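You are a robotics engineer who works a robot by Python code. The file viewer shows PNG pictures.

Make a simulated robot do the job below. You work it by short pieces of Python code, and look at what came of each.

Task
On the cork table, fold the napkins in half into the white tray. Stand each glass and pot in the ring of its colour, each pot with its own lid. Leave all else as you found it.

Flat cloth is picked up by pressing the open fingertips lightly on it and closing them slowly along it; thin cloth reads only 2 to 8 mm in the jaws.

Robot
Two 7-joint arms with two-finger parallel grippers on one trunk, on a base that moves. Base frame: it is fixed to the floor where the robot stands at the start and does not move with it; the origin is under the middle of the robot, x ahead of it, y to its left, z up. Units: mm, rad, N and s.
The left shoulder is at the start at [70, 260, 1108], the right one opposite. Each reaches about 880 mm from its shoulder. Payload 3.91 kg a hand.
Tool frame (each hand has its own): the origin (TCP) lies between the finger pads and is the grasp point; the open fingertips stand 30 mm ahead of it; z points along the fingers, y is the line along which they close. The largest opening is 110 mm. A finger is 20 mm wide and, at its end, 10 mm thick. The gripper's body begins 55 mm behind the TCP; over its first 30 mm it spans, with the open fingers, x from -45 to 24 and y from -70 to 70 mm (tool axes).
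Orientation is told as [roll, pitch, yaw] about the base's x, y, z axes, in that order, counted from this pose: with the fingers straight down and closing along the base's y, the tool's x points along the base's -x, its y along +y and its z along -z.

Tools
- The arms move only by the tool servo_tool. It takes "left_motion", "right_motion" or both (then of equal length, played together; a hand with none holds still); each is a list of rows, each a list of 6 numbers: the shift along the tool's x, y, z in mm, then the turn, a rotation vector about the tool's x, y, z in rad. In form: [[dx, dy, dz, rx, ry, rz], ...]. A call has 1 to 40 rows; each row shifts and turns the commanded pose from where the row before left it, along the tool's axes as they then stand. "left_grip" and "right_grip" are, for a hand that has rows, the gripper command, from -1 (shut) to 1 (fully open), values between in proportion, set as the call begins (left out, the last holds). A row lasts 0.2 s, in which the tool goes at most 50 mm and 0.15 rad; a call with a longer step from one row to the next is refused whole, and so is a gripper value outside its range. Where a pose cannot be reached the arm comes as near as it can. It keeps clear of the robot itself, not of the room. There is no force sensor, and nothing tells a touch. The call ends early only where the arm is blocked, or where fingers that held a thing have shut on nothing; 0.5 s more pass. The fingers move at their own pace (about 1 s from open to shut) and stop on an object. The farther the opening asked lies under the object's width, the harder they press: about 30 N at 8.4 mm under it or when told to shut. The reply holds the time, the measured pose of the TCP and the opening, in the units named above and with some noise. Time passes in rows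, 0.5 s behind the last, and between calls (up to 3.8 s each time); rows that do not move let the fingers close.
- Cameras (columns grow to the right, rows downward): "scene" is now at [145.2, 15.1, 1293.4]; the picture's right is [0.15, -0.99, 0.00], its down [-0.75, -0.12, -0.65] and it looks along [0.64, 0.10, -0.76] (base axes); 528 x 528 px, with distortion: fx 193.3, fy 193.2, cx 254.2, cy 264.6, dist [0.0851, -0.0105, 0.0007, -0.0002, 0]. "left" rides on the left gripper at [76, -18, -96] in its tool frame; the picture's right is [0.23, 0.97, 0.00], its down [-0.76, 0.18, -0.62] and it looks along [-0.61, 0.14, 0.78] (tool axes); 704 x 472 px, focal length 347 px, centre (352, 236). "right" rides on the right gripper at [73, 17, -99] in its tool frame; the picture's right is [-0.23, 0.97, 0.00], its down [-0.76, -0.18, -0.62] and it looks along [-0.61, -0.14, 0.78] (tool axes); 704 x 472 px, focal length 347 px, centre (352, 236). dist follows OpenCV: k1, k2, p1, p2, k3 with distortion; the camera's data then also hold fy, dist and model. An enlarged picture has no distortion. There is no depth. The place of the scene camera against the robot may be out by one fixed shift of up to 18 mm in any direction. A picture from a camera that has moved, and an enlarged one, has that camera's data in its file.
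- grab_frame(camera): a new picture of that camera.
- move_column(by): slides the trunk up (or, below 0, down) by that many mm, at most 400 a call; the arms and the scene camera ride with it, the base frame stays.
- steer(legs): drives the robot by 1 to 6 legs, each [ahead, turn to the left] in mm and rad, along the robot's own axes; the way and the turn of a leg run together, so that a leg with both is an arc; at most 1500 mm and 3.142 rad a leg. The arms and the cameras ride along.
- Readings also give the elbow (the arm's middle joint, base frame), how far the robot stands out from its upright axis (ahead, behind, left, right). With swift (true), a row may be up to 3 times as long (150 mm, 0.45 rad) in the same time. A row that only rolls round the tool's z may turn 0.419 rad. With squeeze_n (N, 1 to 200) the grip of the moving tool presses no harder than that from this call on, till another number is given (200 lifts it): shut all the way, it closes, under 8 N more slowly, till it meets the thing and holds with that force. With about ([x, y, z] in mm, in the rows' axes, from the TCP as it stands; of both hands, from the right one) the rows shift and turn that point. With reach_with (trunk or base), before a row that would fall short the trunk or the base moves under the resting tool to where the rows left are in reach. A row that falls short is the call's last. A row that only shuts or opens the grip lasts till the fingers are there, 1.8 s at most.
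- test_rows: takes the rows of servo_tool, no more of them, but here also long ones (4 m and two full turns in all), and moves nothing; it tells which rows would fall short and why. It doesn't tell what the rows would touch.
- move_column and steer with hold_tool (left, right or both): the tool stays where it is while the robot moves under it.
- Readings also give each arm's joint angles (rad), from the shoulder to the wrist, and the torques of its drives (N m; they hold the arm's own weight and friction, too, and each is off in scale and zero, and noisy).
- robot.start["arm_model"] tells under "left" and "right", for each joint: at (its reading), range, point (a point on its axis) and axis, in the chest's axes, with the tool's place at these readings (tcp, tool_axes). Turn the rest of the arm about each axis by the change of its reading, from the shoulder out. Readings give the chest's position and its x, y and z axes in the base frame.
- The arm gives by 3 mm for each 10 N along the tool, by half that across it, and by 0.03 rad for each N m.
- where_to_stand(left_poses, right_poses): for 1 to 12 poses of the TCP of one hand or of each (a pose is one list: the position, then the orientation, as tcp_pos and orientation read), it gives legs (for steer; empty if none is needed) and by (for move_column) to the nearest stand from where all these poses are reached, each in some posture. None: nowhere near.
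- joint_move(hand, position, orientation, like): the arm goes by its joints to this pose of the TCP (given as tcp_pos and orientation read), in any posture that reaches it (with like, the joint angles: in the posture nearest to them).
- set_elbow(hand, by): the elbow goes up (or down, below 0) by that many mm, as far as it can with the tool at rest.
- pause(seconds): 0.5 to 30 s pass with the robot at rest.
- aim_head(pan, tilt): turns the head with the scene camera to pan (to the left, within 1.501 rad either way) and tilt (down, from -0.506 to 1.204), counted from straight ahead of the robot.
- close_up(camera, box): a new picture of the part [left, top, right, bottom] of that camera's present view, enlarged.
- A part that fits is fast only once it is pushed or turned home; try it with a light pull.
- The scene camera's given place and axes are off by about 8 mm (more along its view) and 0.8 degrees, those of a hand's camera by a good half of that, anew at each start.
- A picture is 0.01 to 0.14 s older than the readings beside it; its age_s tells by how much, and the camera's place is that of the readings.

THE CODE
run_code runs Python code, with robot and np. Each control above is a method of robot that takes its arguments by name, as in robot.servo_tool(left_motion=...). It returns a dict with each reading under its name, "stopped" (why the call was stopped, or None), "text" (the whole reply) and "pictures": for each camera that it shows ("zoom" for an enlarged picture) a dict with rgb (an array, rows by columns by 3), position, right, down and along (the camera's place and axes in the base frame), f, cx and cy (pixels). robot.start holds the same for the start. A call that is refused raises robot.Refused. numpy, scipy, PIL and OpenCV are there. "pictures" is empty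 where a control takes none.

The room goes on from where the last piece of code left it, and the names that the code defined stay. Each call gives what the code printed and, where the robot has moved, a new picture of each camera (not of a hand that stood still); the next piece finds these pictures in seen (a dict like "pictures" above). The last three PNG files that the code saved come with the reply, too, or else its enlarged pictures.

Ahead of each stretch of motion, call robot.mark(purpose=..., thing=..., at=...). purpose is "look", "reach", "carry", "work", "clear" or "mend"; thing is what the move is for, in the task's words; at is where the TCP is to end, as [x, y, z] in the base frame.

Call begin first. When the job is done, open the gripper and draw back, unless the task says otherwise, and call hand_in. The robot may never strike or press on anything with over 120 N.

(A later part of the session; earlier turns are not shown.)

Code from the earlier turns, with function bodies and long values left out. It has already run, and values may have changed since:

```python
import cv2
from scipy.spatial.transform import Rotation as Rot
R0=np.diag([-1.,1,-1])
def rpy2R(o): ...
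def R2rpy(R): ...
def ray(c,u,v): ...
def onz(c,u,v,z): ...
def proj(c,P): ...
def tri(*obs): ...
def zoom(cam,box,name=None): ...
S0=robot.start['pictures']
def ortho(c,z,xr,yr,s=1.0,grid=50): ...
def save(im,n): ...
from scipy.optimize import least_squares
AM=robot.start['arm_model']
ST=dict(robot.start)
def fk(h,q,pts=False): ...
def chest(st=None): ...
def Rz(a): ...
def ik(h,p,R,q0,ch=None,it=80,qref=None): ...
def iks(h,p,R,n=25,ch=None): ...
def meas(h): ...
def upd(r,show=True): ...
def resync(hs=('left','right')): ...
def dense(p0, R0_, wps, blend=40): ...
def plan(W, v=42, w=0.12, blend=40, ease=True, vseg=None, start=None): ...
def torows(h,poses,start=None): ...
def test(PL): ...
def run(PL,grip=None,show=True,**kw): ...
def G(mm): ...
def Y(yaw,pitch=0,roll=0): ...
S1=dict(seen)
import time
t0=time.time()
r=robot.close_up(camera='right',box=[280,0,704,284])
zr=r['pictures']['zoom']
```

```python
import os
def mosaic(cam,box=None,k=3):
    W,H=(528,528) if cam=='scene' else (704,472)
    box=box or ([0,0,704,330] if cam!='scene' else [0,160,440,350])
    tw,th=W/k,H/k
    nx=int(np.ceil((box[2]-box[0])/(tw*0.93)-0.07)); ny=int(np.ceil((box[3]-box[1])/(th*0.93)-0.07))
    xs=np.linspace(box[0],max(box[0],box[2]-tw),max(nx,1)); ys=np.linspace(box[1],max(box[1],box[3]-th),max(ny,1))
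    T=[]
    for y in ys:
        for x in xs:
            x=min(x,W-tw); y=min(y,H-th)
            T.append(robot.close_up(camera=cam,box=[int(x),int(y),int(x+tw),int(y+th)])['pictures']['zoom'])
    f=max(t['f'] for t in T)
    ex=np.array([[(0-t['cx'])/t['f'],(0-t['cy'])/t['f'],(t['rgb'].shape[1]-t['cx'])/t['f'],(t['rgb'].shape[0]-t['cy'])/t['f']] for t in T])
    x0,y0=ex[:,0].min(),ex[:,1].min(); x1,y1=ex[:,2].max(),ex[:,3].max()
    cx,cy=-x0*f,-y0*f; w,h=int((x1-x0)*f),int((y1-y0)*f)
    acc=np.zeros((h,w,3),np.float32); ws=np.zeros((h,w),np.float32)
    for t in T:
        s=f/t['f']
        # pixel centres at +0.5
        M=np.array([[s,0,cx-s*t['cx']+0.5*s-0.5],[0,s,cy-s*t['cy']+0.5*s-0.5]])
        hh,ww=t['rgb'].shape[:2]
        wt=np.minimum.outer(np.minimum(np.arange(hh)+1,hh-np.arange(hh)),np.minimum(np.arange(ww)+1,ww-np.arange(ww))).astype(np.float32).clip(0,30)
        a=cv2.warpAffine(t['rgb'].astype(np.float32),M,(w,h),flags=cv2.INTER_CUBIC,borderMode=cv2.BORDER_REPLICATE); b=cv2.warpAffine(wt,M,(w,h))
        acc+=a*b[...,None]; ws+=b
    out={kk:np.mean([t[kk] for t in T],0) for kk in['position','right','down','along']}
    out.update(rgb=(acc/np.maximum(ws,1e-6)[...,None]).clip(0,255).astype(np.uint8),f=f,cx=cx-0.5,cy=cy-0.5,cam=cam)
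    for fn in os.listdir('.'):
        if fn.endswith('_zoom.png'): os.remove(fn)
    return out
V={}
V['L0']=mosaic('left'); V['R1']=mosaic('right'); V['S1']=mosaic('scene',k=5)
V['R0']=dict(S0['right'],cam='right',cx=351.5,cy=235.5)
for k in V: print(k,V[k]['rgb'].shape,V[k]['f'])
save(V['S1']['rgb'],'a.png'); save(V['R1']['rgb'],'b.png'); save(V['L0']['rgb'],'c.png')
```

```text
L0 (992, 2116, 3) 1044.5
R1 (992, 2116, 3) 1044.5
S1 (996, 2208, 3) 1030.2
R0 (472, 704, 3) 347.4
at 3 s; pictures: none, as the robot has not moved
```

View /workdir/runs/start0/a.png

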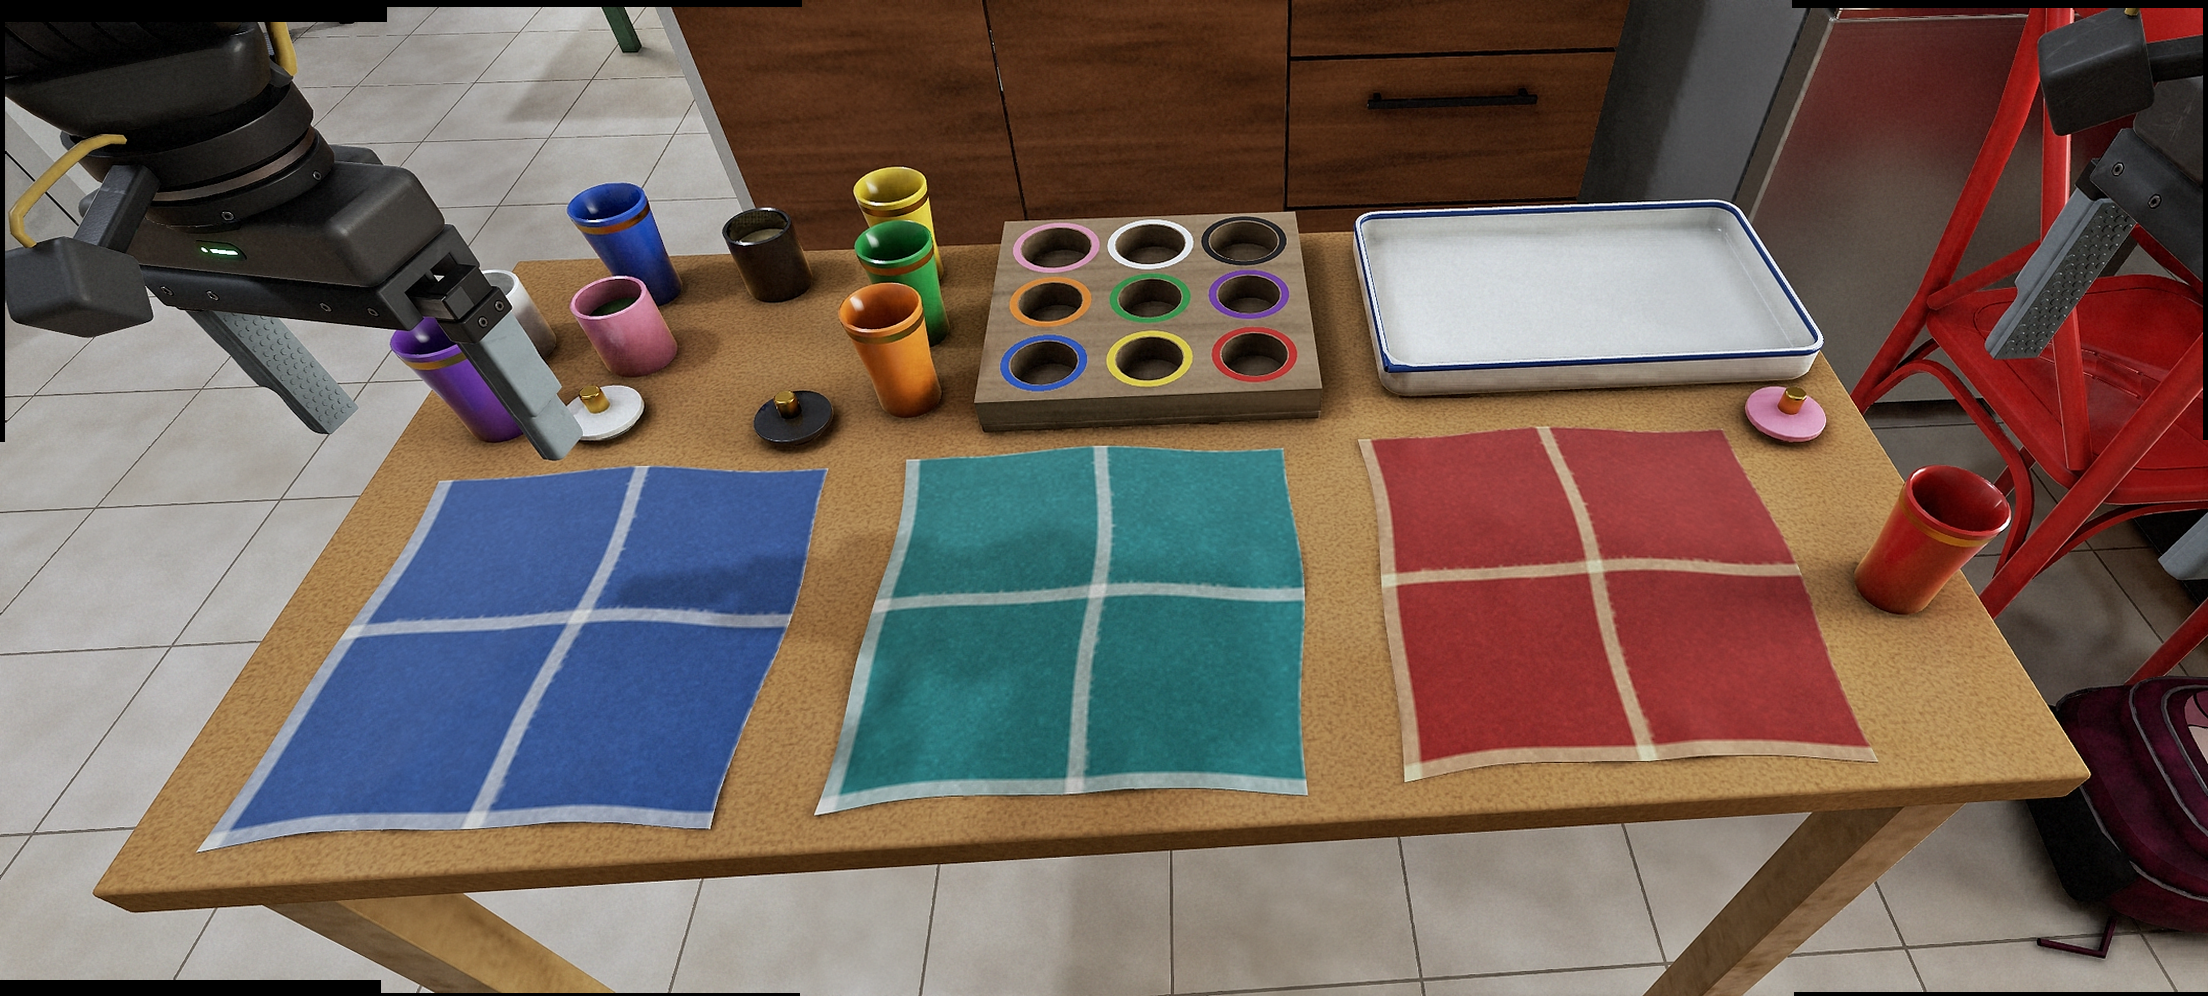

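View /workdir/runs/start0/b.png

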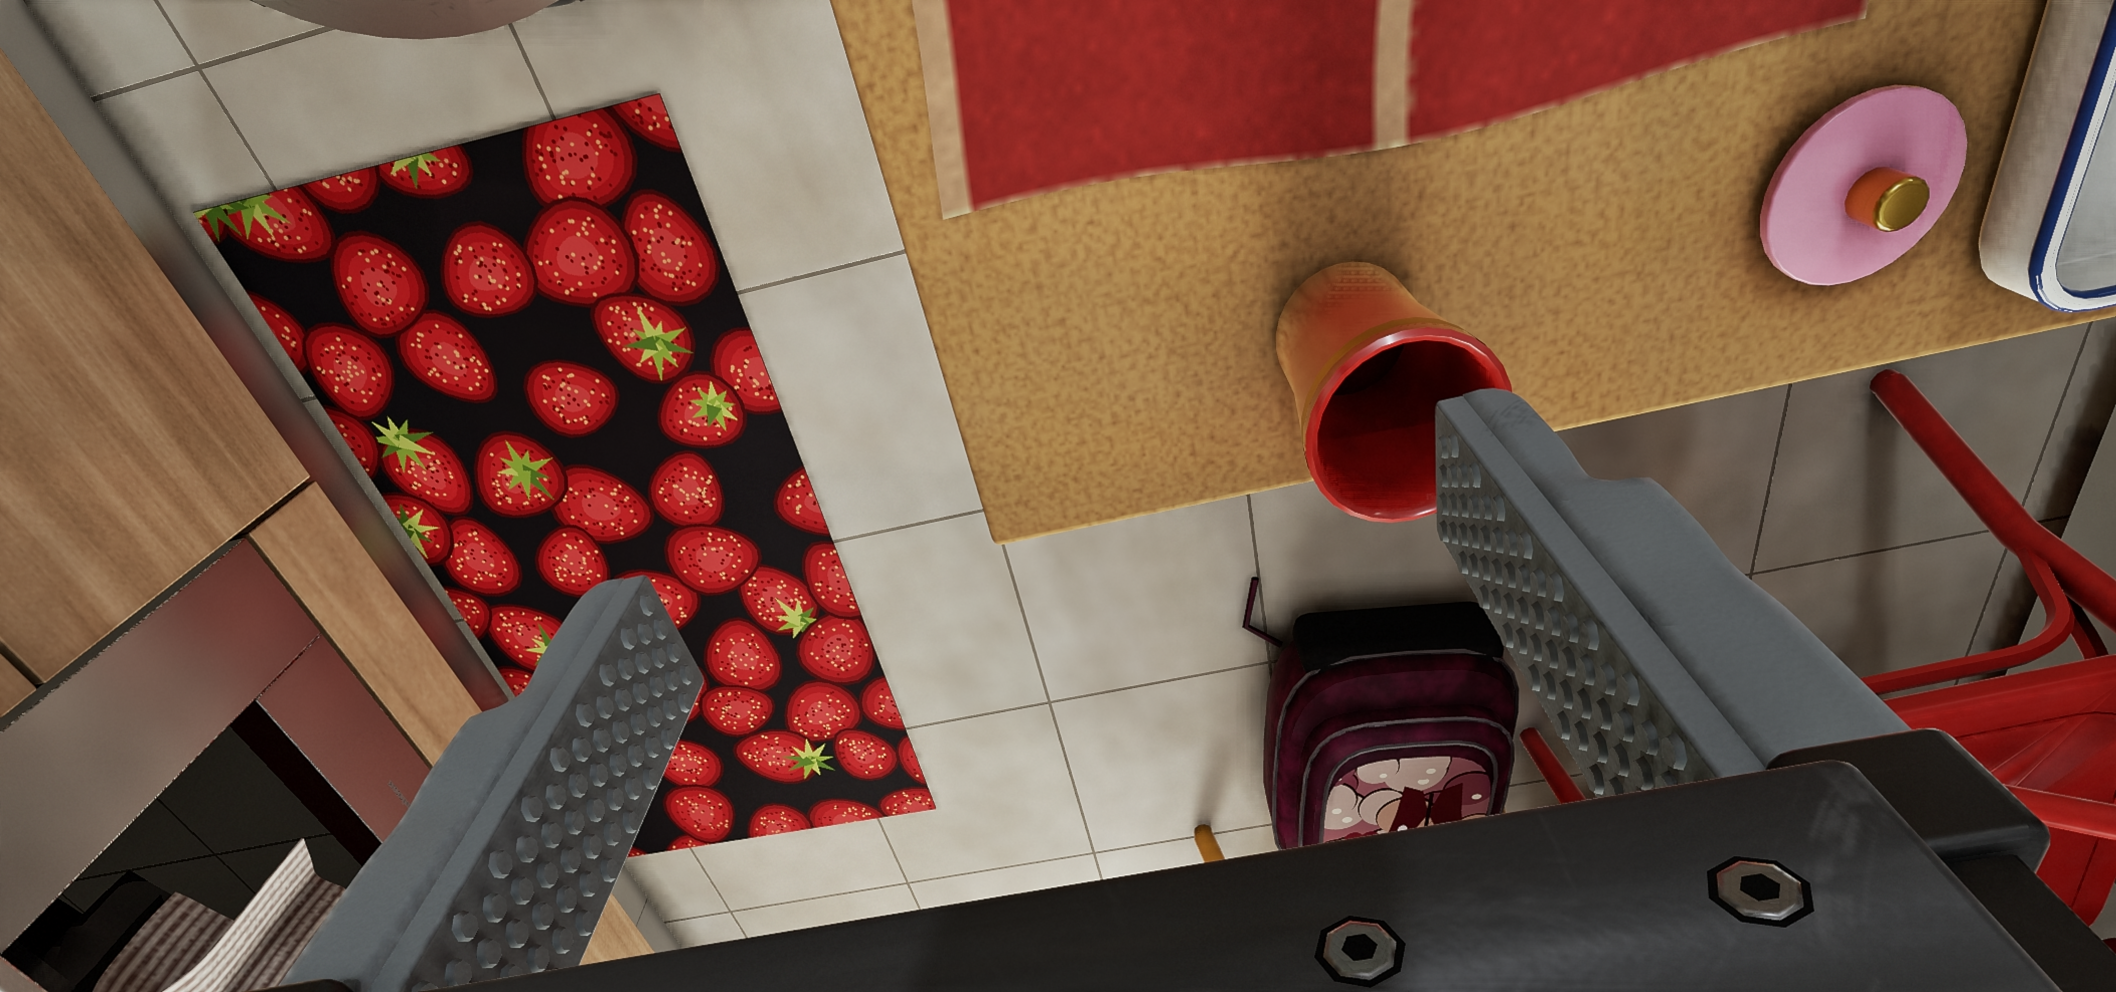

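```python
CAL={c:np.zeros(6) for c in['scene','left','right']}   # mount error in camera axes: shift, rotvec
OFF={0:np.zeros(3)}   # per stand planar error x,y,yaw
def cal(v,CAL_=None,OFF_=None,d=None):
    e=(CAL_ or CAL)[v['cam']]
    B=np.stack([v['right'],v['down'],v['along']],1); u,_,vt=np.linalg.svd(B); B=u@vt
    p=v['position']+B@e[:3]; B=B@Rot.from_rotvec(e[3:]).as_matrix()
    if d is None: d=v.get('d')
    if d is not None: p=p+d[:3]; B=Rot.from_rotvec(d[3:]).as_matrix()@B
    o=(OFF_ or OFF).get(v.get('stand',0),np.zeros(3))
    Q=Rz(o[2]); p=Q@p+np.r_[o[:2],0]; B=Q@B
    w=dict(v); w.update(position=p,right=B[:,0],down=B[:,1],along=B[:,2]); return w
def orth2(c,z,xr,yr,s):
    xs=xr[1]-np.arange(int((xr[1]-xr[0])*s))/s; ys=yr[1]-np.arange(int((yr[1]-yr[0])*s))/s
    X,Yy=np.meshgrid(xs,ys,indexing='ij'); P=np.stack([X,Yy,np.full_like(X,z)],-1).reshape(-1,3)
    uv=proj(c,P).reshape(X.shape+(2,)).astype(np.float32)
    H,W=c['rgb'].shape[:2]
    ok=((P-c['position'])@c['along']>1).reshape(X.shape)&(uv[...,0]>3)&(uv[...,0]<W-4)&(uv[...,1]>3)&(uv[...,1]<H-4)
    uv[~ok]=-10
    return cv2.remap(np.ascontiguousarray(c['rgb']),uv[...,0],uv[...,1],cv2.INTER_LINEAR),ok
def match(a,b,z,xr=(230,950),yr=(-380,720),s=1.5,pat=18,srch=35,step=16,thr=0.55,sig=(1.0,4),tol=1.2,mask=None):
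    A,B=cal(V[a]),cal(V[b]); ia,oa=orth2(A,z,xr,yr,s); ib,ob=orth2(B,z,xr,yr,s)
    def bp(im):
        g=np.log(im.astype(np.float32).mean(2)+10); f=cv2.GaussianBlur(g,(0,0),sig[0])-cv2.GaussianBlur(g,(0,0),sig[1])
        return f/np.sqrt(cv2.GaussianBlur(f*f,(0,0),6)+2e-5)
    fa,fb=bp(ia)*oa,bp(ib)*ob; p=int(pat*s); q=int(srch*s); out=[]
    fb=np.pad(fb,q); obp=np.pad(ob,q)
    for i in range(p,fa.shape[0]-p,int(step*s)):
        for j in range(p,fa.shape[1]-p,int(step*s)):
            if not oa[i-p:i+p+1,j-p:j+p+1].all() or not ob[i,j]: continue
            if mask and not mask(xr[1]-i/s,yr[1]-j/s): continue
            m=cv2.matchTemplate(fb[i-p:i+p+1+2*q,j-p:j+p+1+2*q].astype(np.float32),fa[i-p:i+p+1,j-p:j+p+1].astype(np.float32),cv2.TM_CCOEFF_NORMED)
            k=np.unravel_index(np.argmax(m),m.shape); sc=m[k]
            if sc<thr or min(k)<1 or max(k)>=2*q: continue
            m2=m.copy(); m2[max(0,k[0]-4):k[0]+5,max(0,k[1]-4):k[1]+5]=-1
            if m2.max()>0.75*sc: continue
            sub=lambda l,c,r:0.5*(l-r)/(l-2*c+r-1e-9)
            di=k[0]-q+sub(m[k[0]-1,k[1]],sc,m[k[0]+1,k[1]]); dj=k[1]-q+sub(m[k[0],k[1]-1],sc,m[k[0],k[1]+1])
            out.append([xr[1]-i/s,yr[1]-j/s,xr[1]-(i+di)/s,yr[1]-(j+dj)/s,sc])
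    out=np.array(out)
    if len(out)<5: print(a,b,'few',len(out)); return None
    Hh,inl=cv2.findHomography(out[:,:2],out[:,2:4],cv2.RANSAC,tol)
    if inl is None: print(a,b,'none'); return None
    o=out[inl.ravel()>0]
    print(a,b,len(out),'->',len(o),'shift',(o[:,2:4]-o[:,:2]).mean(0),'sd',(o[:,2:4]-o[:,:2]).std(0),'x',o[:,0].min(),o[:,0].max(),'y',o[:,1].min(),o[:,1].max())
    zz=np.full((len(o),1),z)
    return dict(a=a,b=b,ua=proj(A,np.c_[o[:,:2],zz]),ub=proj(B,np.c_[o[:,2:4],zz]),xy=o[:,:2],z=z)
for a,b in[('L0','S1'),('R1','S1'),('R0','S1'),('R0','L0'),('R0','R1')]:
    m=match(a,b,800,srch=45,thr=0.35)
def crop(v,cs,r=40,k=5,name='a.png',cols=4):
    ims=[]
    for (u,w) in cs:
        u,w=int(u),int(w); im=np.pad(v['rgb'],((r,r),(r,r),(0,0)))[w:w+2*r,u:u+2*r]
        im=cv2.resize(im,None,fx=k,fy=k,interpolation=cv2.INTER_CUBIC)
        for t in range(-r,r):
            if (u+t)%10==0: x=int((t+r+.5)*k); cv2.line(im,(x,0),(x,6),(255,255,0)); (u+t)%20==0 and cv2.putText(im,str(u+t),(x-14,18),0,.4,(255,255,0))
            if (w+t)%10==0: y=int((t+r+.5)*k); cv2.line(im,(0,y),(6,y),(255,255,0)); (w+t)%20==0 and cv2.putText(im,str(w+t),(8,y+4),0,.4,(255,255,0))
        ims.append(im)
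    while len(ims)%cols and len(ims)>cols: ims.append(ims[0]*0)
    save(np.vstack([np.hstack(ims[i:i+cols]) for i in range(0,len(ims),cols)]),name)
crop(V['S1'],[(330,410),(555,440),(2012,345)],name='a.png')
crop(V['R1'],[(1450,410),(1450,535),(640,590),(690,685)],r=30,name='b.png')
save(V['L0']['rgb'],'c.png')
```

```text
L0 S1 214 -> 204 shift [24.279 17.049] sd [3.113 5.464] x 372.0 628.0 y 190.0 654.0
R1 S1 103 -> 93 shift [25.353  0.731] sd [3.899 0.969] x 452.0 756.0 y -354.0 -242.0
R0 S1 435 -> 422 shift [17.407 13.779] sd [2.643 5.335] x 356.0 660.0 y -354.0 430.0
R0 L0 52 -> 35 shift [-5.002 10.015] sd [0.706 0.484] x 436.0 580.0 y 286.0 398.0
R0 R1 16 -> 15 shift [-7.403  4.345] sd [1.019 0.285] x 468.0 628.0 y -354.0 -242.0
at 3 s; pictures: a.png, b.png
```

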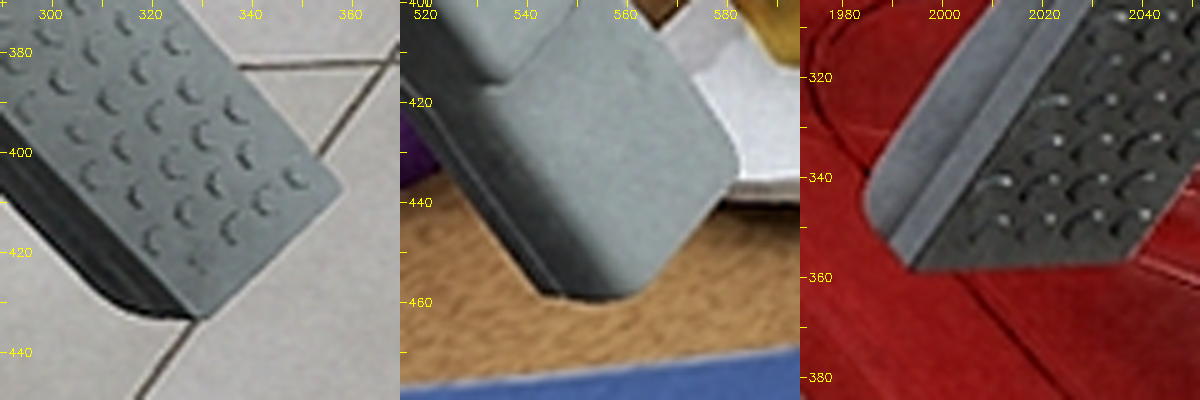

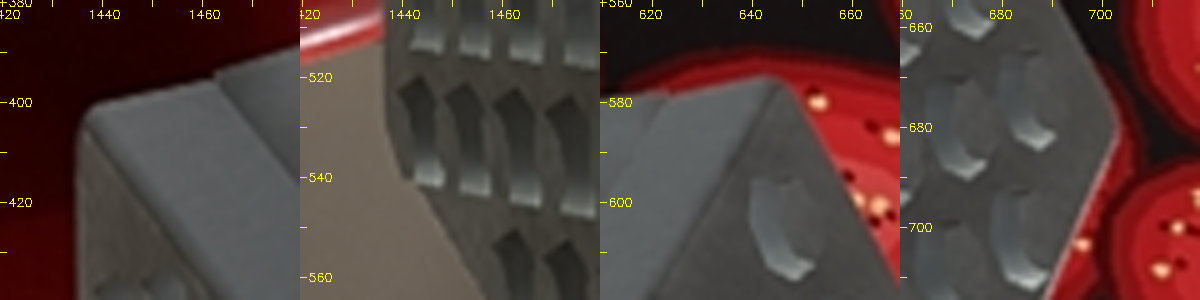

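```python
print({k:v for k,v in ST.items() if 'tcp' in k})
pl,Rl=meas('left'); pr,Rr=meas('right')
tips=np.array([[10,55,30],[-10,55,30],[10,-55,30],[-10,-55,30.]])
print(proj(V['L0'],pl+tips@Rl.T)); print(proj(V['R1'],pr+tips@Rr.T)); print(proj(V['S1'],pl+tips@Rl.T)); print(proj(V['S1'],pr+tips@Rr.T))
crop(V['L0'],[(1465,550),(1415,655),(650,375),(655,500)],r=35,k=4,name='b.png')
V['S1f']=mosaic('scene',box=[100,320,528,528],k=3)
save(V['S1f']['rgb'],'a.png')
```

```text
{'left_tcp_pos': [443.0, 453.5, 969.5], 'right_tcp_pos': [480.3, -270.2, 1029.4]}
[[1449.117  590.178]
 [1390.333  697.639]
 [ 658.374  423.987]
 [ 659.071  556.765]]
[[1462.49   404.198]
 [1461.44   538.805]
 [ 670.092  573.154]
 [ 728.761  681.957]]
[[351.049 461.241]
 [379.725 433.45 ]
 [558.954 485.514]
 [582.932 456.514]]
[[1998.277  392.613]
 [2042.777  390.668]
 [2160.435  591.79 ]
 [2213.044  588.979]]
at 3 s; pictures: b.png, a.png
```

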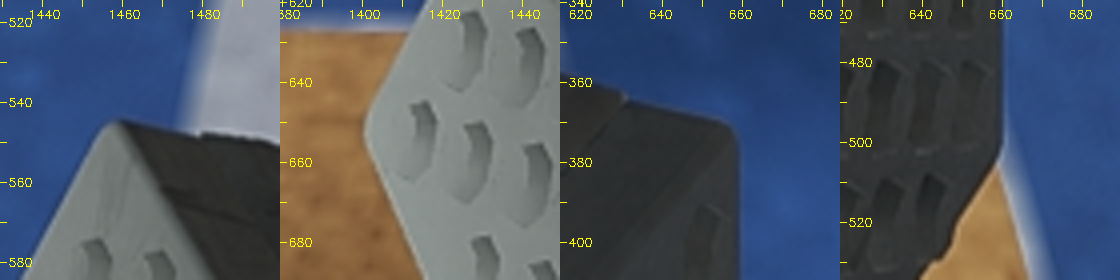

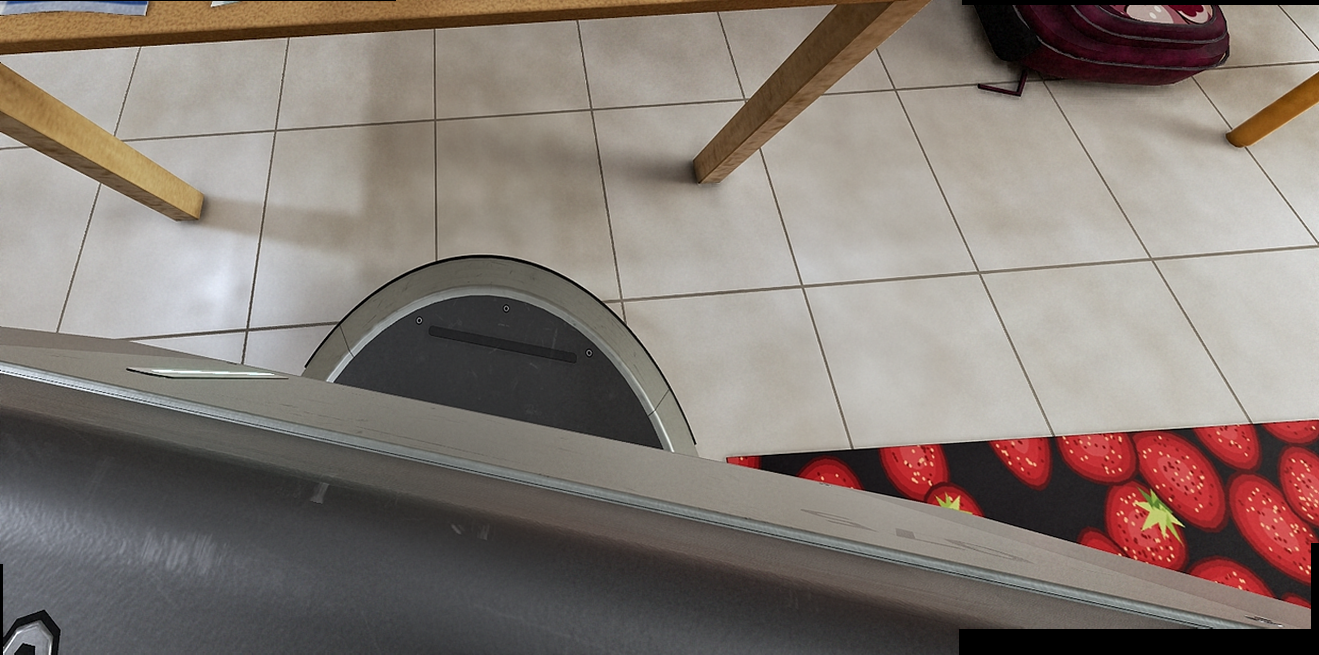

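```python
M=[]
for a,b in[('L0','S1'),('R1','S1'),('R0','S1'),('R0','L0'),('R0','R1')]:
    m=match(a,b,800,srch=45,thr=0.35); m['pl']='T'; M.append(m)
for a,b in[('R1','S1f'),('R0','S1f'),('R0','R1')]:
    m=match(a,b,0,xr=(-500,900),yr=(-1400,700),s=0.4,pat=60,srch=100,step=50,thr=0.45,tol=4)
    if m: m['pl']='F'; M.append(m)
KP=[]  # view, pixel, world point, sigma mm
def addtips(view,h,uvs,p,R,gap=110):
    T=tips*[1,gap/110,1]
    for t,uv in zip(T,uvs):
        if uv is not None: KP.append((view,np.array(uv,float),p+R@t,0.5))
addtips('R1','right',[(1436,401),(1436,535),(644.5,572.5),(704,681)],pr,Rr)
addtips('L0','left',[(1457.5,542.5),(1400,650),(659,371),(660,503)],pl,Rl)
addtips('S1','left',[(329.5,434),(359,407),None,None],pl,Rl)
addtips('S1','right',[(1993,359),(2037.5,356.5),None,None],pr,Rr)
def rays(c,uv):
    d=c['along']+np.outer((uv[:,0]-c['cx'])/c['f'],c['right'])+np.outer((uv[:,1]-c['cy'])/c['f'],c['down'])
    return d/np.linalg.norm(d,axis=1)[:,None]
def hit(c,uv,z):
    d=rays(c,np.atleast_2d(np.array(uv,float))); return c['position']+d*((z-c['position'][2])/d[:,2])[:,None]
ZT=800.
def BA(verbose=True,nmax=40):
    global ZT
    cams=['scene','left','right']; names=sorted({m[k] for m in M for k in'ab'}|{k[0] for k in KP})
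    stands=sorted(s for s in OFF if s!=0)
    MM=[]
    for m in M:
        i=np.linspace(0,len(m['ua'])-1,min(nmax,len(m['ua']))).astype(int); MM.append((m,m['ua'][i],m['ub'][i]))
    sc=np.array([1,1,1,1e-3,1e-3,1e-3])
    def unpack(x):
        C={c:x[6*i:6*i+6]*sc for i,c in enumerate(cams)}; zt=x[18]; k=19
        O={0:np.zeros(3)}
        for s in stands: O[s]=x[k:k+3]*[1,1,1e-3]; k+=3
        D={n:x[k+6*i:k+6*i+6]*sc for i,n in enumerate(names)}
        return C,zt,O,D
    def res(x,rep=False):
        C,zt,O,D=unpack(x); W={n:cal(V[n],C,O,D[n]) for n in names}; r=[]
        for m,ua,ub in MM:
            z={'T':zt,'F':0.}.get(m['pl'],m['z'])
            e=(hit(W[m['a']],ua,z)-hit(W[m['b']],ub,z))[:,:2]
            r.append(e.ravel()/(0.5 if m['pl']!='F' else 4))
            if rep: print(m['a'],m['b'],m['pl'],'rms',np.sqrt((e**2).mean()).round(2),end=' | ')
        for n,uv,P,s in KP:
            c=W[n]; P=P if V[n].get('stand',0)==0 else Rz(O[V[n]['stand']][2])@P+np.r_[O[V[n]['stand']][:2],0]
            e=np.cross(P-c['position'],rays(c,uv[None])[0]); r.append(e/(s if V[n]['cam']!='scene' else 1.0))
            if rep: print(n,np.linalg.norm(e).round(2),end=' ')
        r.append(C['scene']/np.array([12,12,14,.012,.012,.012]))
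        for c in cams[1:]: r.append(C[c]/np.array([4,4,5,.008,.008,.008]))
        for n in names: r.append(D[n]/(np.array([.5,.5,.5,.0012,.0012,.0012]) if V[n]['cam']!='scene' else np.array([.2,.2,.2,.0004,.0004,.0004])))
        for s in stands: r.append(O[s]/[20,20,.03])
        return np.concatenate(r)
    x0=np.r_[np.concatenate([CAL[c]/sc for c in cams]),ZT,np.concatenate([OFF[s]/[1,1,1e-3] for s in stands]+[np.zeros(0)]),np.concatenate([V[n].get('d',np.zeros(6))/sc for n in names])]
    s=least_squares(res,x0,loss='soft_l1',f_scale=1.5,max_nfev=30)
    C,zt,O,D=unpack(s.x); CAL.update(C); OFF.update(O); ZT=zt
    for n in names: V[n]['d']=D[n]
    if verbose: res(s.x,True); print()
    cov=np.linalg.inv(s.jac.T@s.jac); sd=np.sqrt(np.diag(cov))
    for i,c in enumerate(cams): print(c,s.x[6*i:6*i+6].round(1),'+-',sd[6*i:6*i+6].round(1))
    print('ZT',round(ZT,2),'+-',sd[18].round(2),{k:v.round(4) for k,v in OFF.items() if k})
    if verbose:
        for n in names: print(n,(D[n]/sc).round(1),end='; ')
BA()
```

```text
L0 S1 214 -> 204 shift [24.279 17.049] sd [3.113 5.464] x 372.0 628.0 y 190.0 654.0
R1 S1 103 -> 93 shift [25.353  0.731] sd [3.899 0.969] x 452.0 756.0 y -354.0 -242.0
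R0 S1 435 -> 422 shift [17.407 13.779] sd [2.643 5.335] x 356.0 660.0 y -354.0 430.0
R0 L0 52 -> 35 shift [-5.002 10.015] sd [0.706 0.484] x 436.0 580.0 y 286.0 398.0
R0 R1 16 -> 15 shift [-7.403  4.345] sd [1.019 0.285] x 468.0 628.0 y -354.0 -242.0
R1 S1f 79 -> 67 shift [31.432 13.898] sd [1.806 2.391] x 90.0 790.0 y -1310.0 -360.0
R0 S1f 68 -> 62 shift [14.633 16.567] sd [1.465 1.503] x 240.0 790.0 y -1310.0 190.0
R0 R1 36 -> 29 shift [-17.909   3.988] sd [1.879 3.024] x 240.0 790.0 y -1160.0 -510.0
L0 S1 T rms 0.28 | R1 S1 T rms 0.24 | R0 S1 T rms 0.15 | R0 L0 T rms 0.24 | R0 R1 T rms 0.21 | R1 S1f F rms 0.74 | R0 S1f F rms 1.01 | R0 R1 F rms 1.7 | R1 0.52 R1 0.25 R1 0.2 R1 0.4 L0 0.39 L0 0.47 L0 0.2 L0 0.61 S1 0.69 S1 0.94 S1 0.35 S1 0.3 
scene [  4.4   7.2   4.6 -13.3   2.3   2.8] +- [0.7 0.6 0.4 1.  1.  0.6]
left [  1.2   7.2   1.2   3.1 -11.3   1.2] +- [0.6 0.7 0.7 2.2 1.9 1.5]
right [ 3.   2.  -0.4  8.4  2.2  5.7] +- [0.5 0.5 0.5 1.1 1.2 1.1]
ZT 798.34 +- 0.51 {}
L0 [ 0.1  0.   0.  -0.1  0.  -0.1]; R0 [ 0.1 -0.1  0.4 -0.1  0.1  0.2]; R1 [ 0.1  0.1 -0.4  0.1 -0.2 -0.3]; S1 [-0.  -0.   0.  -0.   0.1  0. ]; S1f [ 0.   0.  -0.   0.  -0.1 -0. ];
at 3 s; pictures: none, as the robot has not moved
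```

```python
c=cal(V['S1'])
cn=hit(c,[(94,893),(2090,774),(518,262)],ZT); print(cn)
d=cn[0]-cn[1]; TH=np.arctan2(d[1],d[0])-np.pi/2; print(TH,np.linalg.norm(d))
def T2B(p): p=np.array(p,float); return p@Rz(TH).T
def B2T(p): p=np.array(p,float); return p@Rz(TH)
print(B2T(cn))
def orthoT(c,z,ur,wr,s=1.0,grid=50,name=None):
    us=ur[1]-np.arange(int((ur[1]-ur[0])*s))/s; ws=wr[1]-np.arange(int((wr[1]-wr[0])*s))/s
    X,Yy=np.meshgrid(us,ws,indexing='ij'); P=T2B(np.stack([X,Yy,np.full_like(X,z)],-1).reshape(-1,3))
    uv=proj(c,P).reshape(X.shape+(2,)).astype(np.float32); uv[((P-c['position'])@c['along']<=1).reshape(X.shape)]=-5
    im=cv2.remap(np.ascontiguousarray(c['rgb']),uv[...,0],uv[...,1],cv2.INTER_LINEAR)
    if grid:
        for x in np.arange(np.ceil(ur[0]/grid)*grid,ur[1],grid):
            r=int(round((ur[1]-x)*s)); cv2.putText(im,str(int(x)),(2,r+4),0,0.4,(255,255,0),1)
            for y in np.arange(np.ceil(wr[0]/grid)*grid,wr[1],grid):
                cv2.drawMarker(im,(int(round((wr[1]-y)*s)),r),(0,255,0),0,5,1)
        for y in np.arange(np.ceil(wr[0]/grid)*grid,wr[1],grid):
            cv2.putText(im,str(int(y)),(int((wr[1]-y)*s)-12,12),0,0.4,(255,255,0),1)
    if name: save(im,name)
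    return im
orthoT(c,ZT,(330,980),(-500,580),1.5,name='a.png')
NAP={'red':[(1405,782),(1877,762),(1726,430),(1358,439),(1381,581),(1595,567),(1801,570)],
'teal':[(815,815),(1307,795),(1283,449),(907,460),(872,605),(1097,591),(1304,595)],
'blue':[(197,852),(711,828),(827,469),(439,481),(342,633),(578,616),(786,620)]}
for k in NAP: print(k,'\n',B2T(hit(c,NAP[k],ZT+1)).round(0)[:,:2].tolist())
for z in (820,825,830): print(z,B2T(hit(c,[(1387,372),(1827,353),(1728,199),(1352,211)],z)).round(0)[:,:2].tolist())
print(B2T(hit(c,[(1400,396),(1790,381)],ZT)))
```

```text
[[ 247.921  593.309  798.341]
 [ 459.369 -379.163  798.341]
 [ 752.411  704.161  798.341]]
0.21410020183353917 995.1950720133581
[[ 368.32   527.087  798.341]
 [ 368.32  -468.108  798.341]
 [ 884.844  528.22   798.341]]
red 
 [[386.0, -111.0], [382.0, -360.0], [632.0, -370.0], [639.0, -119.0], [518.0, -117.0], [520.0, -248.0], [510.0, -372.0]]
teal 
 [[387.0, 189.0], [382.0, -60.0], [633.0, -67.0], [638.0, 182.0], [519.0, 184.0], [521.0, 52.0], [510.0, -70.0]]
blue 
 [[386.0, 489.0], [383.0, 240.0], [633.0, 233.0], [638.0, 482.0], [518.0, 484.0], [522.0, 353.0], [511.0, 232.0]]
820 [[682.0, -143.0], [683.0, -453.0], [879.0, -453.0], [881.0, -143.0]]
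825 [[677.0, -141.0], [677.0, -448.0], [871.0, -448.0], [873.0, -141.0]]
830 [[671.0, -140.0], [671.0, -443.0], [863.0, -444.0], [865.0, -140.0]]
[[ 681.471 -153.733  798.341]
 [ 679.663 -433.555  798.341]]
at 3 s; pictures: a.png
```

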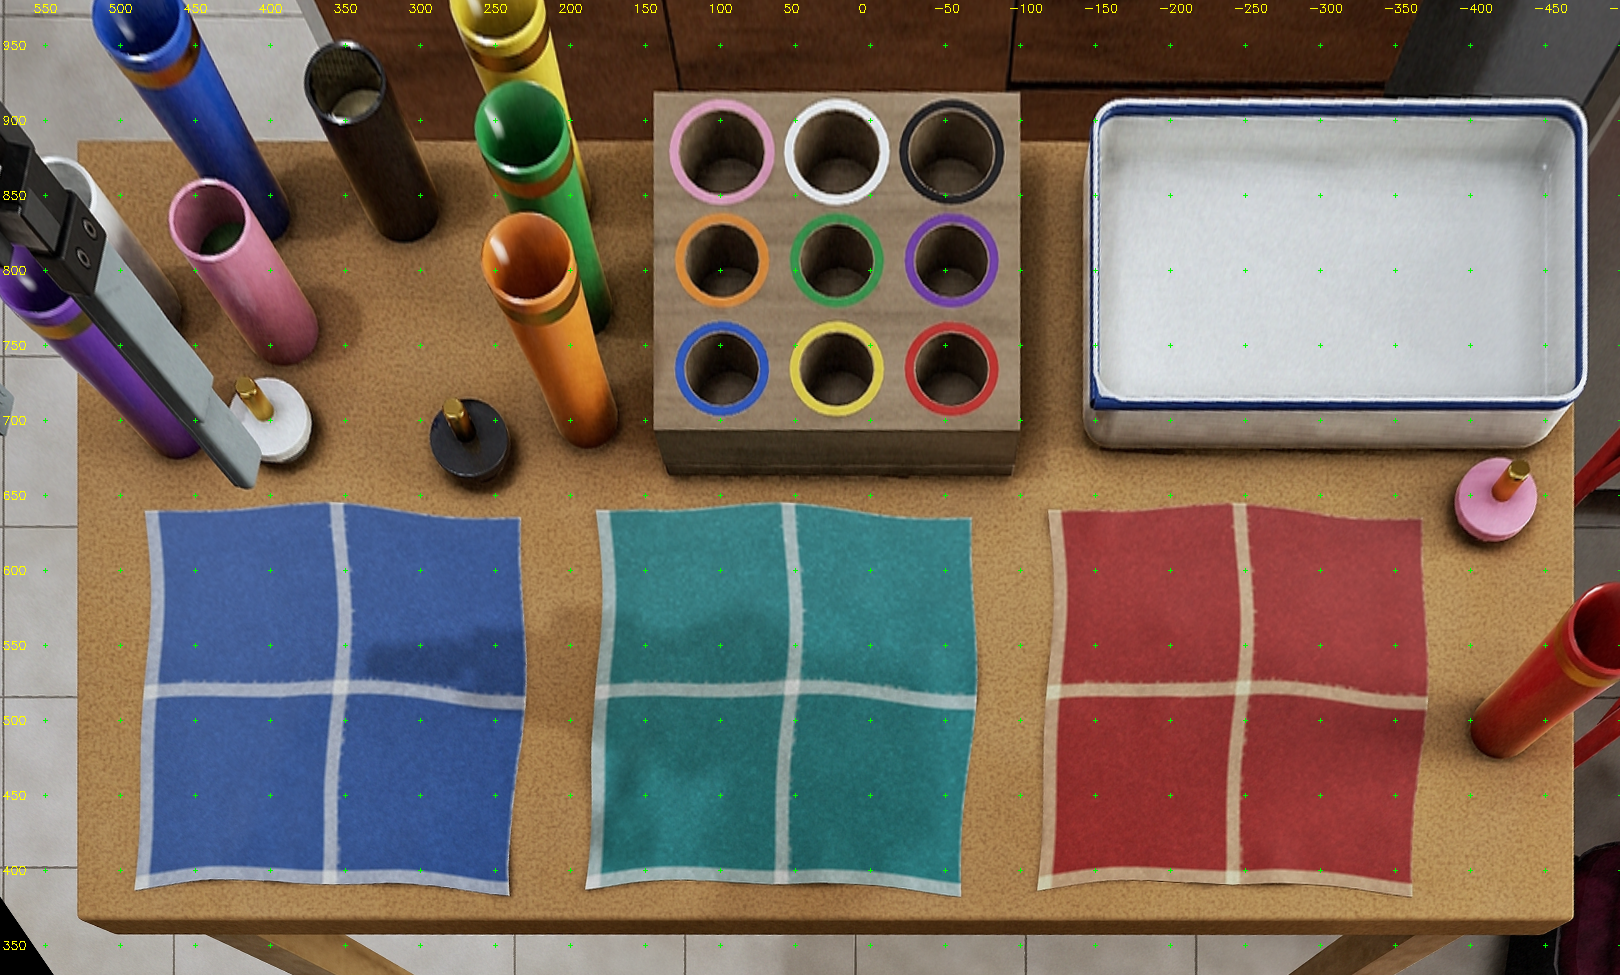

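```python
def Ry(a): return Rot.from_euler('y',a).as_matrix()
def Rx(a): return Rot.from_euler('x',a).as_matrix()
def RT(yaw,tilt=0,tdir=0): return Rz(TH+tdir)@Ry(-tilt)@Rz(yaw-tdir)@R0   # yaw in table frame; fingers lean out toward tdir
def stand(u,w,hd,z=1107.5): return (T2B([u,w,z]),Rz(TH+hd))
def fkf(h,q):
    m=AMN[h]; R=np.eye(3); t=np.zeros(3); P=np.zeros((7,3));A=np.zeros((7,3))
    for i in range(7):
        p=m['p'][i]; P[i]=R@p+t; A[i]=R@m['a'][i]; d=q[i]-m['at'][i]
        Ri=np.eye(3)+np.sin(d)*m['K'][i]+(1-np.cos(d))*m['K2'][i]
        t=R@(p-Ri@p)+t; R=R@Ri
    return R@m['tcp']+t,R@m['Rt'],P,A
AMN={}
for h in AM:
    a=np.array(AM[h]['axis']); a/=np.linalg.norm(a,axis=1)[:,None]
    K=[np.array([[0,-x[2],x[1]],[x[2],0,-x[0]],[-x[1],x[0],0]]) for x in a]
    AMN[h]=dict(p=np.array(AM[h]['point']),a=a,at=np.array(AM[h]['at']),K=K,K2=[k@k for k in K],tcp=np.array(AM[h]['tcp']),Rt=np.array(AM[h]['tool_axes']).T)
def fk(h,q,pts=False):
    o=fkf(h,q); return o if pts else o[:2]
from scipy.optimize import minimize
def best(h,p,R,ch,q0):
    # posture near q0's branch with greatest margin to limits
    c,C=ch; p=C.T@(np.array(p,float)-c); R=C.T@R; lo,hi=np.array(AM[h]['range']).T; lo=lo.copy(); lo[3]=0.3
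    def eq(x):
        t,Rt,P,A=fkf(h,x[:7]); return np.r_[(t-p)/300,Rot.from_matrix(Rt@R.T).as_rotvec()]
    def jq(x):
        t,Rt,P,A=fkf(h,x[:7]); return np.c_[np.vstack([np.cross(A,t-P).T/300,A.T]),np.zeros(6)]
    Aq=np.vstack([np.c_[np.eye(7),-np.ones(7)],np.c_[-np.eye(7),-np.ones(7)]]); bq=np.r_[-lo,hi]
    s=minimize(lambda x:-x[7]+0.01*((x[:7]-q0)**2).sum(),np.r_[q0,0],jac=lambda x:np.r_[0.02*(x[:7]-q0),-1],method='SLSQP',constraints=[dict(type='eq',fun=eq,jac=jq),dict(type='ineq',fun=lambda x:Aq@x+bq,jac=lambda x:Aq)],options=dict(maxiter=60))
    ok=np.linalg.norm(eq(s.x))<2e-3
    return (round(s.x[7],2) if ok else -9),s.x[:7]
qL=np.array(ST['left_joint angles']); qR=np.array(ST['right_joint angles'])
qL2=np.array([1.9,0.2,-2.0,1.6,-1.1,0.2,1.6])
H2=-np.pi/2
POS={'red':(514,-243,828,0),'teal':(514,57,828,0),'blue':(514,358,828,0),'tr0':(832,-295,935,0.45),'tr1':(725,-295,835,0.5)}
for st in [(140,0,0),(140,0,-0.3),(140,0,-0.5),(140,0,0.4),(140,60,-0.4),(140,60,0.3),(140,-60,-0.3)]:
  for z in (1107,1200):
    ch=stand(*st,z); o=[]
    for k,(u,w,zz,a) in POS.items():
        o.append(f"{k} L{best('left',T2B([u,w+105,zz]),RT(H2,a),ch,qL-[0,0,0,0,0,0,1.3])[0]:5}/{best('left',T2B([u,w+105,zz]),RT(H2,a),ch,qL2)[0]:5} R{best('right',T2B([u,w-105,zz]),RT(H2,a),ch,qR)[0]:5}")
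    print(st,z,' | '.join(o))
c2=cal(V['S1f']); print(hit(c2,[(0,328),(305,378),(500,418),(700,457),(1000,522)],ZT))
```

```text
(140, 0, 0) 1107 red L-0.95/ 0.03 R 0.16 | teal L-0.19/ 0.17 R 0.37 | blue L 0.34/ 0.21 R-0.36 | tr0 L   -9/   -9 R 0.47 | tr1 L-1.12/-0.13 R 0.54
(140, 0, 0) 1200 red L-0.95/ 0.02 R  0.3 | teal L-0.29/ 0.31 R 0.41 | blue L 0.13/ 0.37 R-0.41 | tr0 L   -9/   -9 R  0.5 | tr1 L-1.03/-0.05 R 0.53
(140, 0, -0.3) 1107 red L-0.63/  0.3 R  0.4 | teal L -0.1/-0.09 R  0.2 | blue L 0.21/-1.83 R-0.75 | tr0 L-0.84/ 0.14 R 0.42 | tr1 L-0.71/ 0.21 R 0.57
(140, 0, -0.3) 1200 red L-0.63/ 0.29 R 0.42 | teal L-0.16/ 0.06 R 0.18 | blue L 0.33/-1.95 R-0.82 | tr0 L-0.82/ 0.17 R 0.41 | tr1 L-0.71/ 0.22 R 0.49
(140, 0, -0.5) 1107 red L-0.43/ 0.41 R 0.44 | teal L-0.22/-0.25 R 0.01 | blue L-0.23/-1.82 R-0.95 | tr0 L-0.43/ 0.33 R-0.26 | tr1 L-0.45/ 0.33 R 0.51
(140, 0, -0.5) 1200 red L-0.47/ 0.44 R 0.44 | teal L-0.14/-0.07 R 0.01 | blue L-0.06/-1.94 R   -9 | tr0 L-0.42/ 0.36 R   -9 | tr1 L-0.49/ 0.34 R 0.44
(140, 0, 0.4) 1107 red L -1.4/-0.42 R-0.95 | teal L-0.56/ 0.36 R-0.01 | blue L-0.03/ 0.38 R 0.16 | tr0 L   -9/   -9 R  0.2 | tr1 L   -9/   -9 R 0.41
(140, 0, 0.4) 1200 red L-1.42/-0.43 R-1.71 | teal L-0.57/ 0.34 R 0.14 | blue L-0.15/ 0.42 R 0.15 | tr0 L   -9/   -9 R 0.43 | tr1 L   -9/   -9 R-0.03
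(140, 60, -0.4) 1107 red L-0.66/ 0.28 R  0.4 | teal L-0.12/ -0.1 R 0.24 | blue L 0.05/-1.68 R-0.64 | tr0 L-0.92/ 0.06 R 0.02 | tr1 L-0.75/ 0.18 R 0.45
(140, 60, -0.4) 1200 red L-0.67/ 0.27 R 0.43 | teal L-0.22/ 0.05 R 0.23 | blue L 0.04/-1.81 R-0.72 | tr0 L-0.93/ 0.05 R-0.02 | tr1 L-0.75/ 0.19 R  0.4
(140, 60, 0.3) 1107 red L-1.51/-0.54 R 0.06 | teal L-0.62/ 0.32 R-0.02 | blue L  0.0/ 0.38 R 0.19 | tr0 L   -9/   -9 R  0.3 | tr1 L   -9/   -9 R 0.39
(140, 60, 0.3) 1200 red L-1.43/ -0.6 R-1.85 | teal L-0.62/  0.3 R 0.12 | blue L-0.13/ 0.42 R 0.18 | tr0 L   -9/   -9 R 0.34 | tr1 L   -9/   -9 R-0.11
(140, -60, -0.3) 1107 red L -0.5/ 0.41 R 0.42 | teal L-0.11/-0.13 R 0.05 | blue L 0.37/ 0.38 R   -9 | tr0 L-0.58/ 0.34 R 0.49 | tr1 L-0.55/ 0.32 R 0.58
(140, -60, -0.3) 1200 red L-0.52/ 0.39 R 0.43 | teal L-0.08/ 0.03 R 0.05 | blue L 0.48/  0.5 R   -9 | tr0 L-0.57/ 0.35 R 0.48 | tr1 L-0.56/ 0.33 R 0.58
[[ 122.917  305.01   798.341]
 [ 128.222  116.046  798.341]
 [ 128.06     2.121  798.341]
 [ 128.719 -107.98   798.341]
 [ 127.135 -261.205  798.341]]
at 3 s; pictures: none, as the robot has not moved
```

```python
ch=stand(140,0,-0.3,1200)
for k,(u,w,zz,a) in POS.items():
    print(k,best('left',T2B([u,w+105,zz]),RT(H2,a),ch,qL2),best('right',T2B([u,w-105,zz]),RT(H2,a),ch,qR))
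POS2=dict(POS); POS2.pop('blue'); POS2['tealup']=(514,57,980,0)
res=[]
for u in (110,140,170):
  for w in (-30,10):
    for hd in (-0.15,-0.25,-0.35):
      for z in (1160,1230):
        ch=stand(u,w,hd,z); ms=[]
        for k,(uu,ww,zz,a) in POS2.items():
            ms+= [best('left',T2B([uu,ww+105,zz]),RT(H2,a),ch,qL2)[0],best('right',T2B([uu,ww-105,zz]),RT(H2,a),ch,qR)[0]]
        res.append((min(ms),u,w,hd,z,[float(m) for m in ms]))
for r_ in sorted(res,reverse=True)[:12]: print(r_)
```

```text
red (np.float64(0.29), array([ 1.566, -0.112, -1.972,  1.764, -1.177, -0.079,  2.162])) (np.float64(0.42), array([ 1.661,  0.496, -2.145,  1.942, -1.045, -0.11 , -2.049]))
teal (np.float64(0.06), array([ 1.757,  0.509, -2.506,  2.453, -0.836, -0.485,  1.974])) (np.float64(0.18), array([ 1.498, -0.217, -1.887,  1.699, -1.282, -0.108, -1.53 ]))
blue (np.float64(-1.95), array([ 1.964,  0.901, -0.593,  4.463, -0.27 , -0.   ,  4.005])) (np.float64(-0.82), array([ 1.485, -1.224, -2.973,  0.541, -0.441,  0.954, -1.02 ]))
tr0 (np.float64(0.17), array([ 1.538, -0.231, -1.58 ,  0.495, -1.296, -0.394,  0.976])) (np.float64(0.41), array([ 1.683,  0.148, -2.152,  0.797, -0.797,  0.258, -2.588]))
tr1 (np.float64(0.22), array([ 1.483, -0.181, -1.937,  1.115, -1.246, -0.426,  1.631])) (np.float64(0.49), array([ 1.562,  0.458, -2.072,  1.405, -0.673, -0.235, -2.508]))
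(np.float64(-0.01), 110, -30, -0.25, 1230, [0.33, 0.44, 0.23, 0.16, 0.05, 0.34, 0.26, 0.5, -0.01, 0.17])
(np.float64(-0.03), 110, -30, -0.25, 1160, [0.34, 0.42, 0.09, 0.16, 0.08, 0.4, 0.24, 0.56, -0.03, 0.19])
(np.float64(-0.06), 140, -30, -0.15, 1160, [0.23, 0.34, 0.08, 0.24, -0.06, 0.52, 0.14, 0.61, -0.03, 0.29])
(np.float64(-0.07), 140, 10, -0.25, 1230, [0.23, 0.43, 0.17, 0.25, -0.06, 0.42, 0.19, 0.46, -0.07, 0.27])
(np.float64(-0.08), 110, 10, -0.35, 1160, [0.35, 0.42, 0.04, 0.16, 0.12, -0.07, 0.25, 0.47, -0.08, 0.19])
(np.float64(-0.09), 140, 10, -0.25, 1160, [0.23, 0.4, 0.03, 0.25, -0.03, 0.43, 0.15, 0.52, -0.09, 0.3])
(np.float64(-0.09), 140, -30, -0.15, 1230, [0.22, 0.42, 0.22, 0.24, -0.09, 0.5, 0.18, 0.54, -0.01, 0.26])
(np.float64(-0.09), 110, -30, -0.35, 1230, [0.41, 0.44, 0.16, 0.06, 0.31, -0.08, 0.34, 0.47, -0.09, 0.08])
(np.float64(-0.1), 140, -30, -0.25, 1230, [0.3, 0.43, 0.14, 0.16, 0.2, 0.46, 0.25, 0.52, -0.1, 0.18])
(np.float64(-0.11), 170, -30, -0.15, 1230, [0.2, 0.37, 0.14, 0.23, 0.1, 0.54, 0.15, 0.56, -0.11, 0.25])
(np.float64(-0.12), 140, -30, -0.25, 1160, [0.31, 0.41, 0.0, 0.16, 0.19, 0.48, 0.23, 0.59, -0.12, 0.2])
(np.float64(-0.12), 110, -30, -0.35, 1160, [0.42, 0.43, 0.01, 0.06, 0.31, 0.07, 0.33, 0.53, -0.12, 0.09])
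at 3 s; pictures: none, as the robot has not moved
```

```python
robot.mark(purpose='reach',thing='red napkin',at=list(T2B([514,-348,900]).round()))
upd(robot.move_column(by=120),False)
r=upd(robot.steer(legs=[[133,-0.046]]),False); resync(); print(r['text'])
```

```text
t: 7.2
left_tcp_pos: [593.8, 429.9, 1090.2]
left_orientation: [0.0, 0.0, -0.042]
left_finger_gap: 110.1
left_joint angles: [-0.522, 2.313, 0.36, 1.981, -1.04, 0.456, 2.442]
left_joint torques: [18.09, 7.82, 8.49, -2.31, -0.24, -0.08, -0.04]
left_elbow: [382.0, 518.0, 1442.0]
right_tcp_pos: [597.7, -294.6, 1150.3]
right_orientation: [-0.002, 0.002, -1.395]
right_finger_gap: 110.1
right_joint angles: [2.344, 0.6, -2.108, 1.951, -1.285, 0.557, -2.105]
right_joint torques: [16.64, -1.32, 6.99, -2.47, -0.31, -0.23, -0.16]
right_elbow: [426.0, -468.0, 1445.0]
trunk travel left (down, up): [-738.0, 202.0]
robot x, y, heading: [131.2, -2.6, -0.051]
stands out: [550.0, 280.0, 620.0, 530.0]
chest position: [130.6, -2.5, 1227.6]
chest axes: [[0.999, -0.0457, 0.0008], [0.0457, 0.999, -0.0002], [-0.0008, 0.0003, 1.0]]
head pan, tilt: [0.154, 0.86]
at 7 s; pictures: scene, right, left
```

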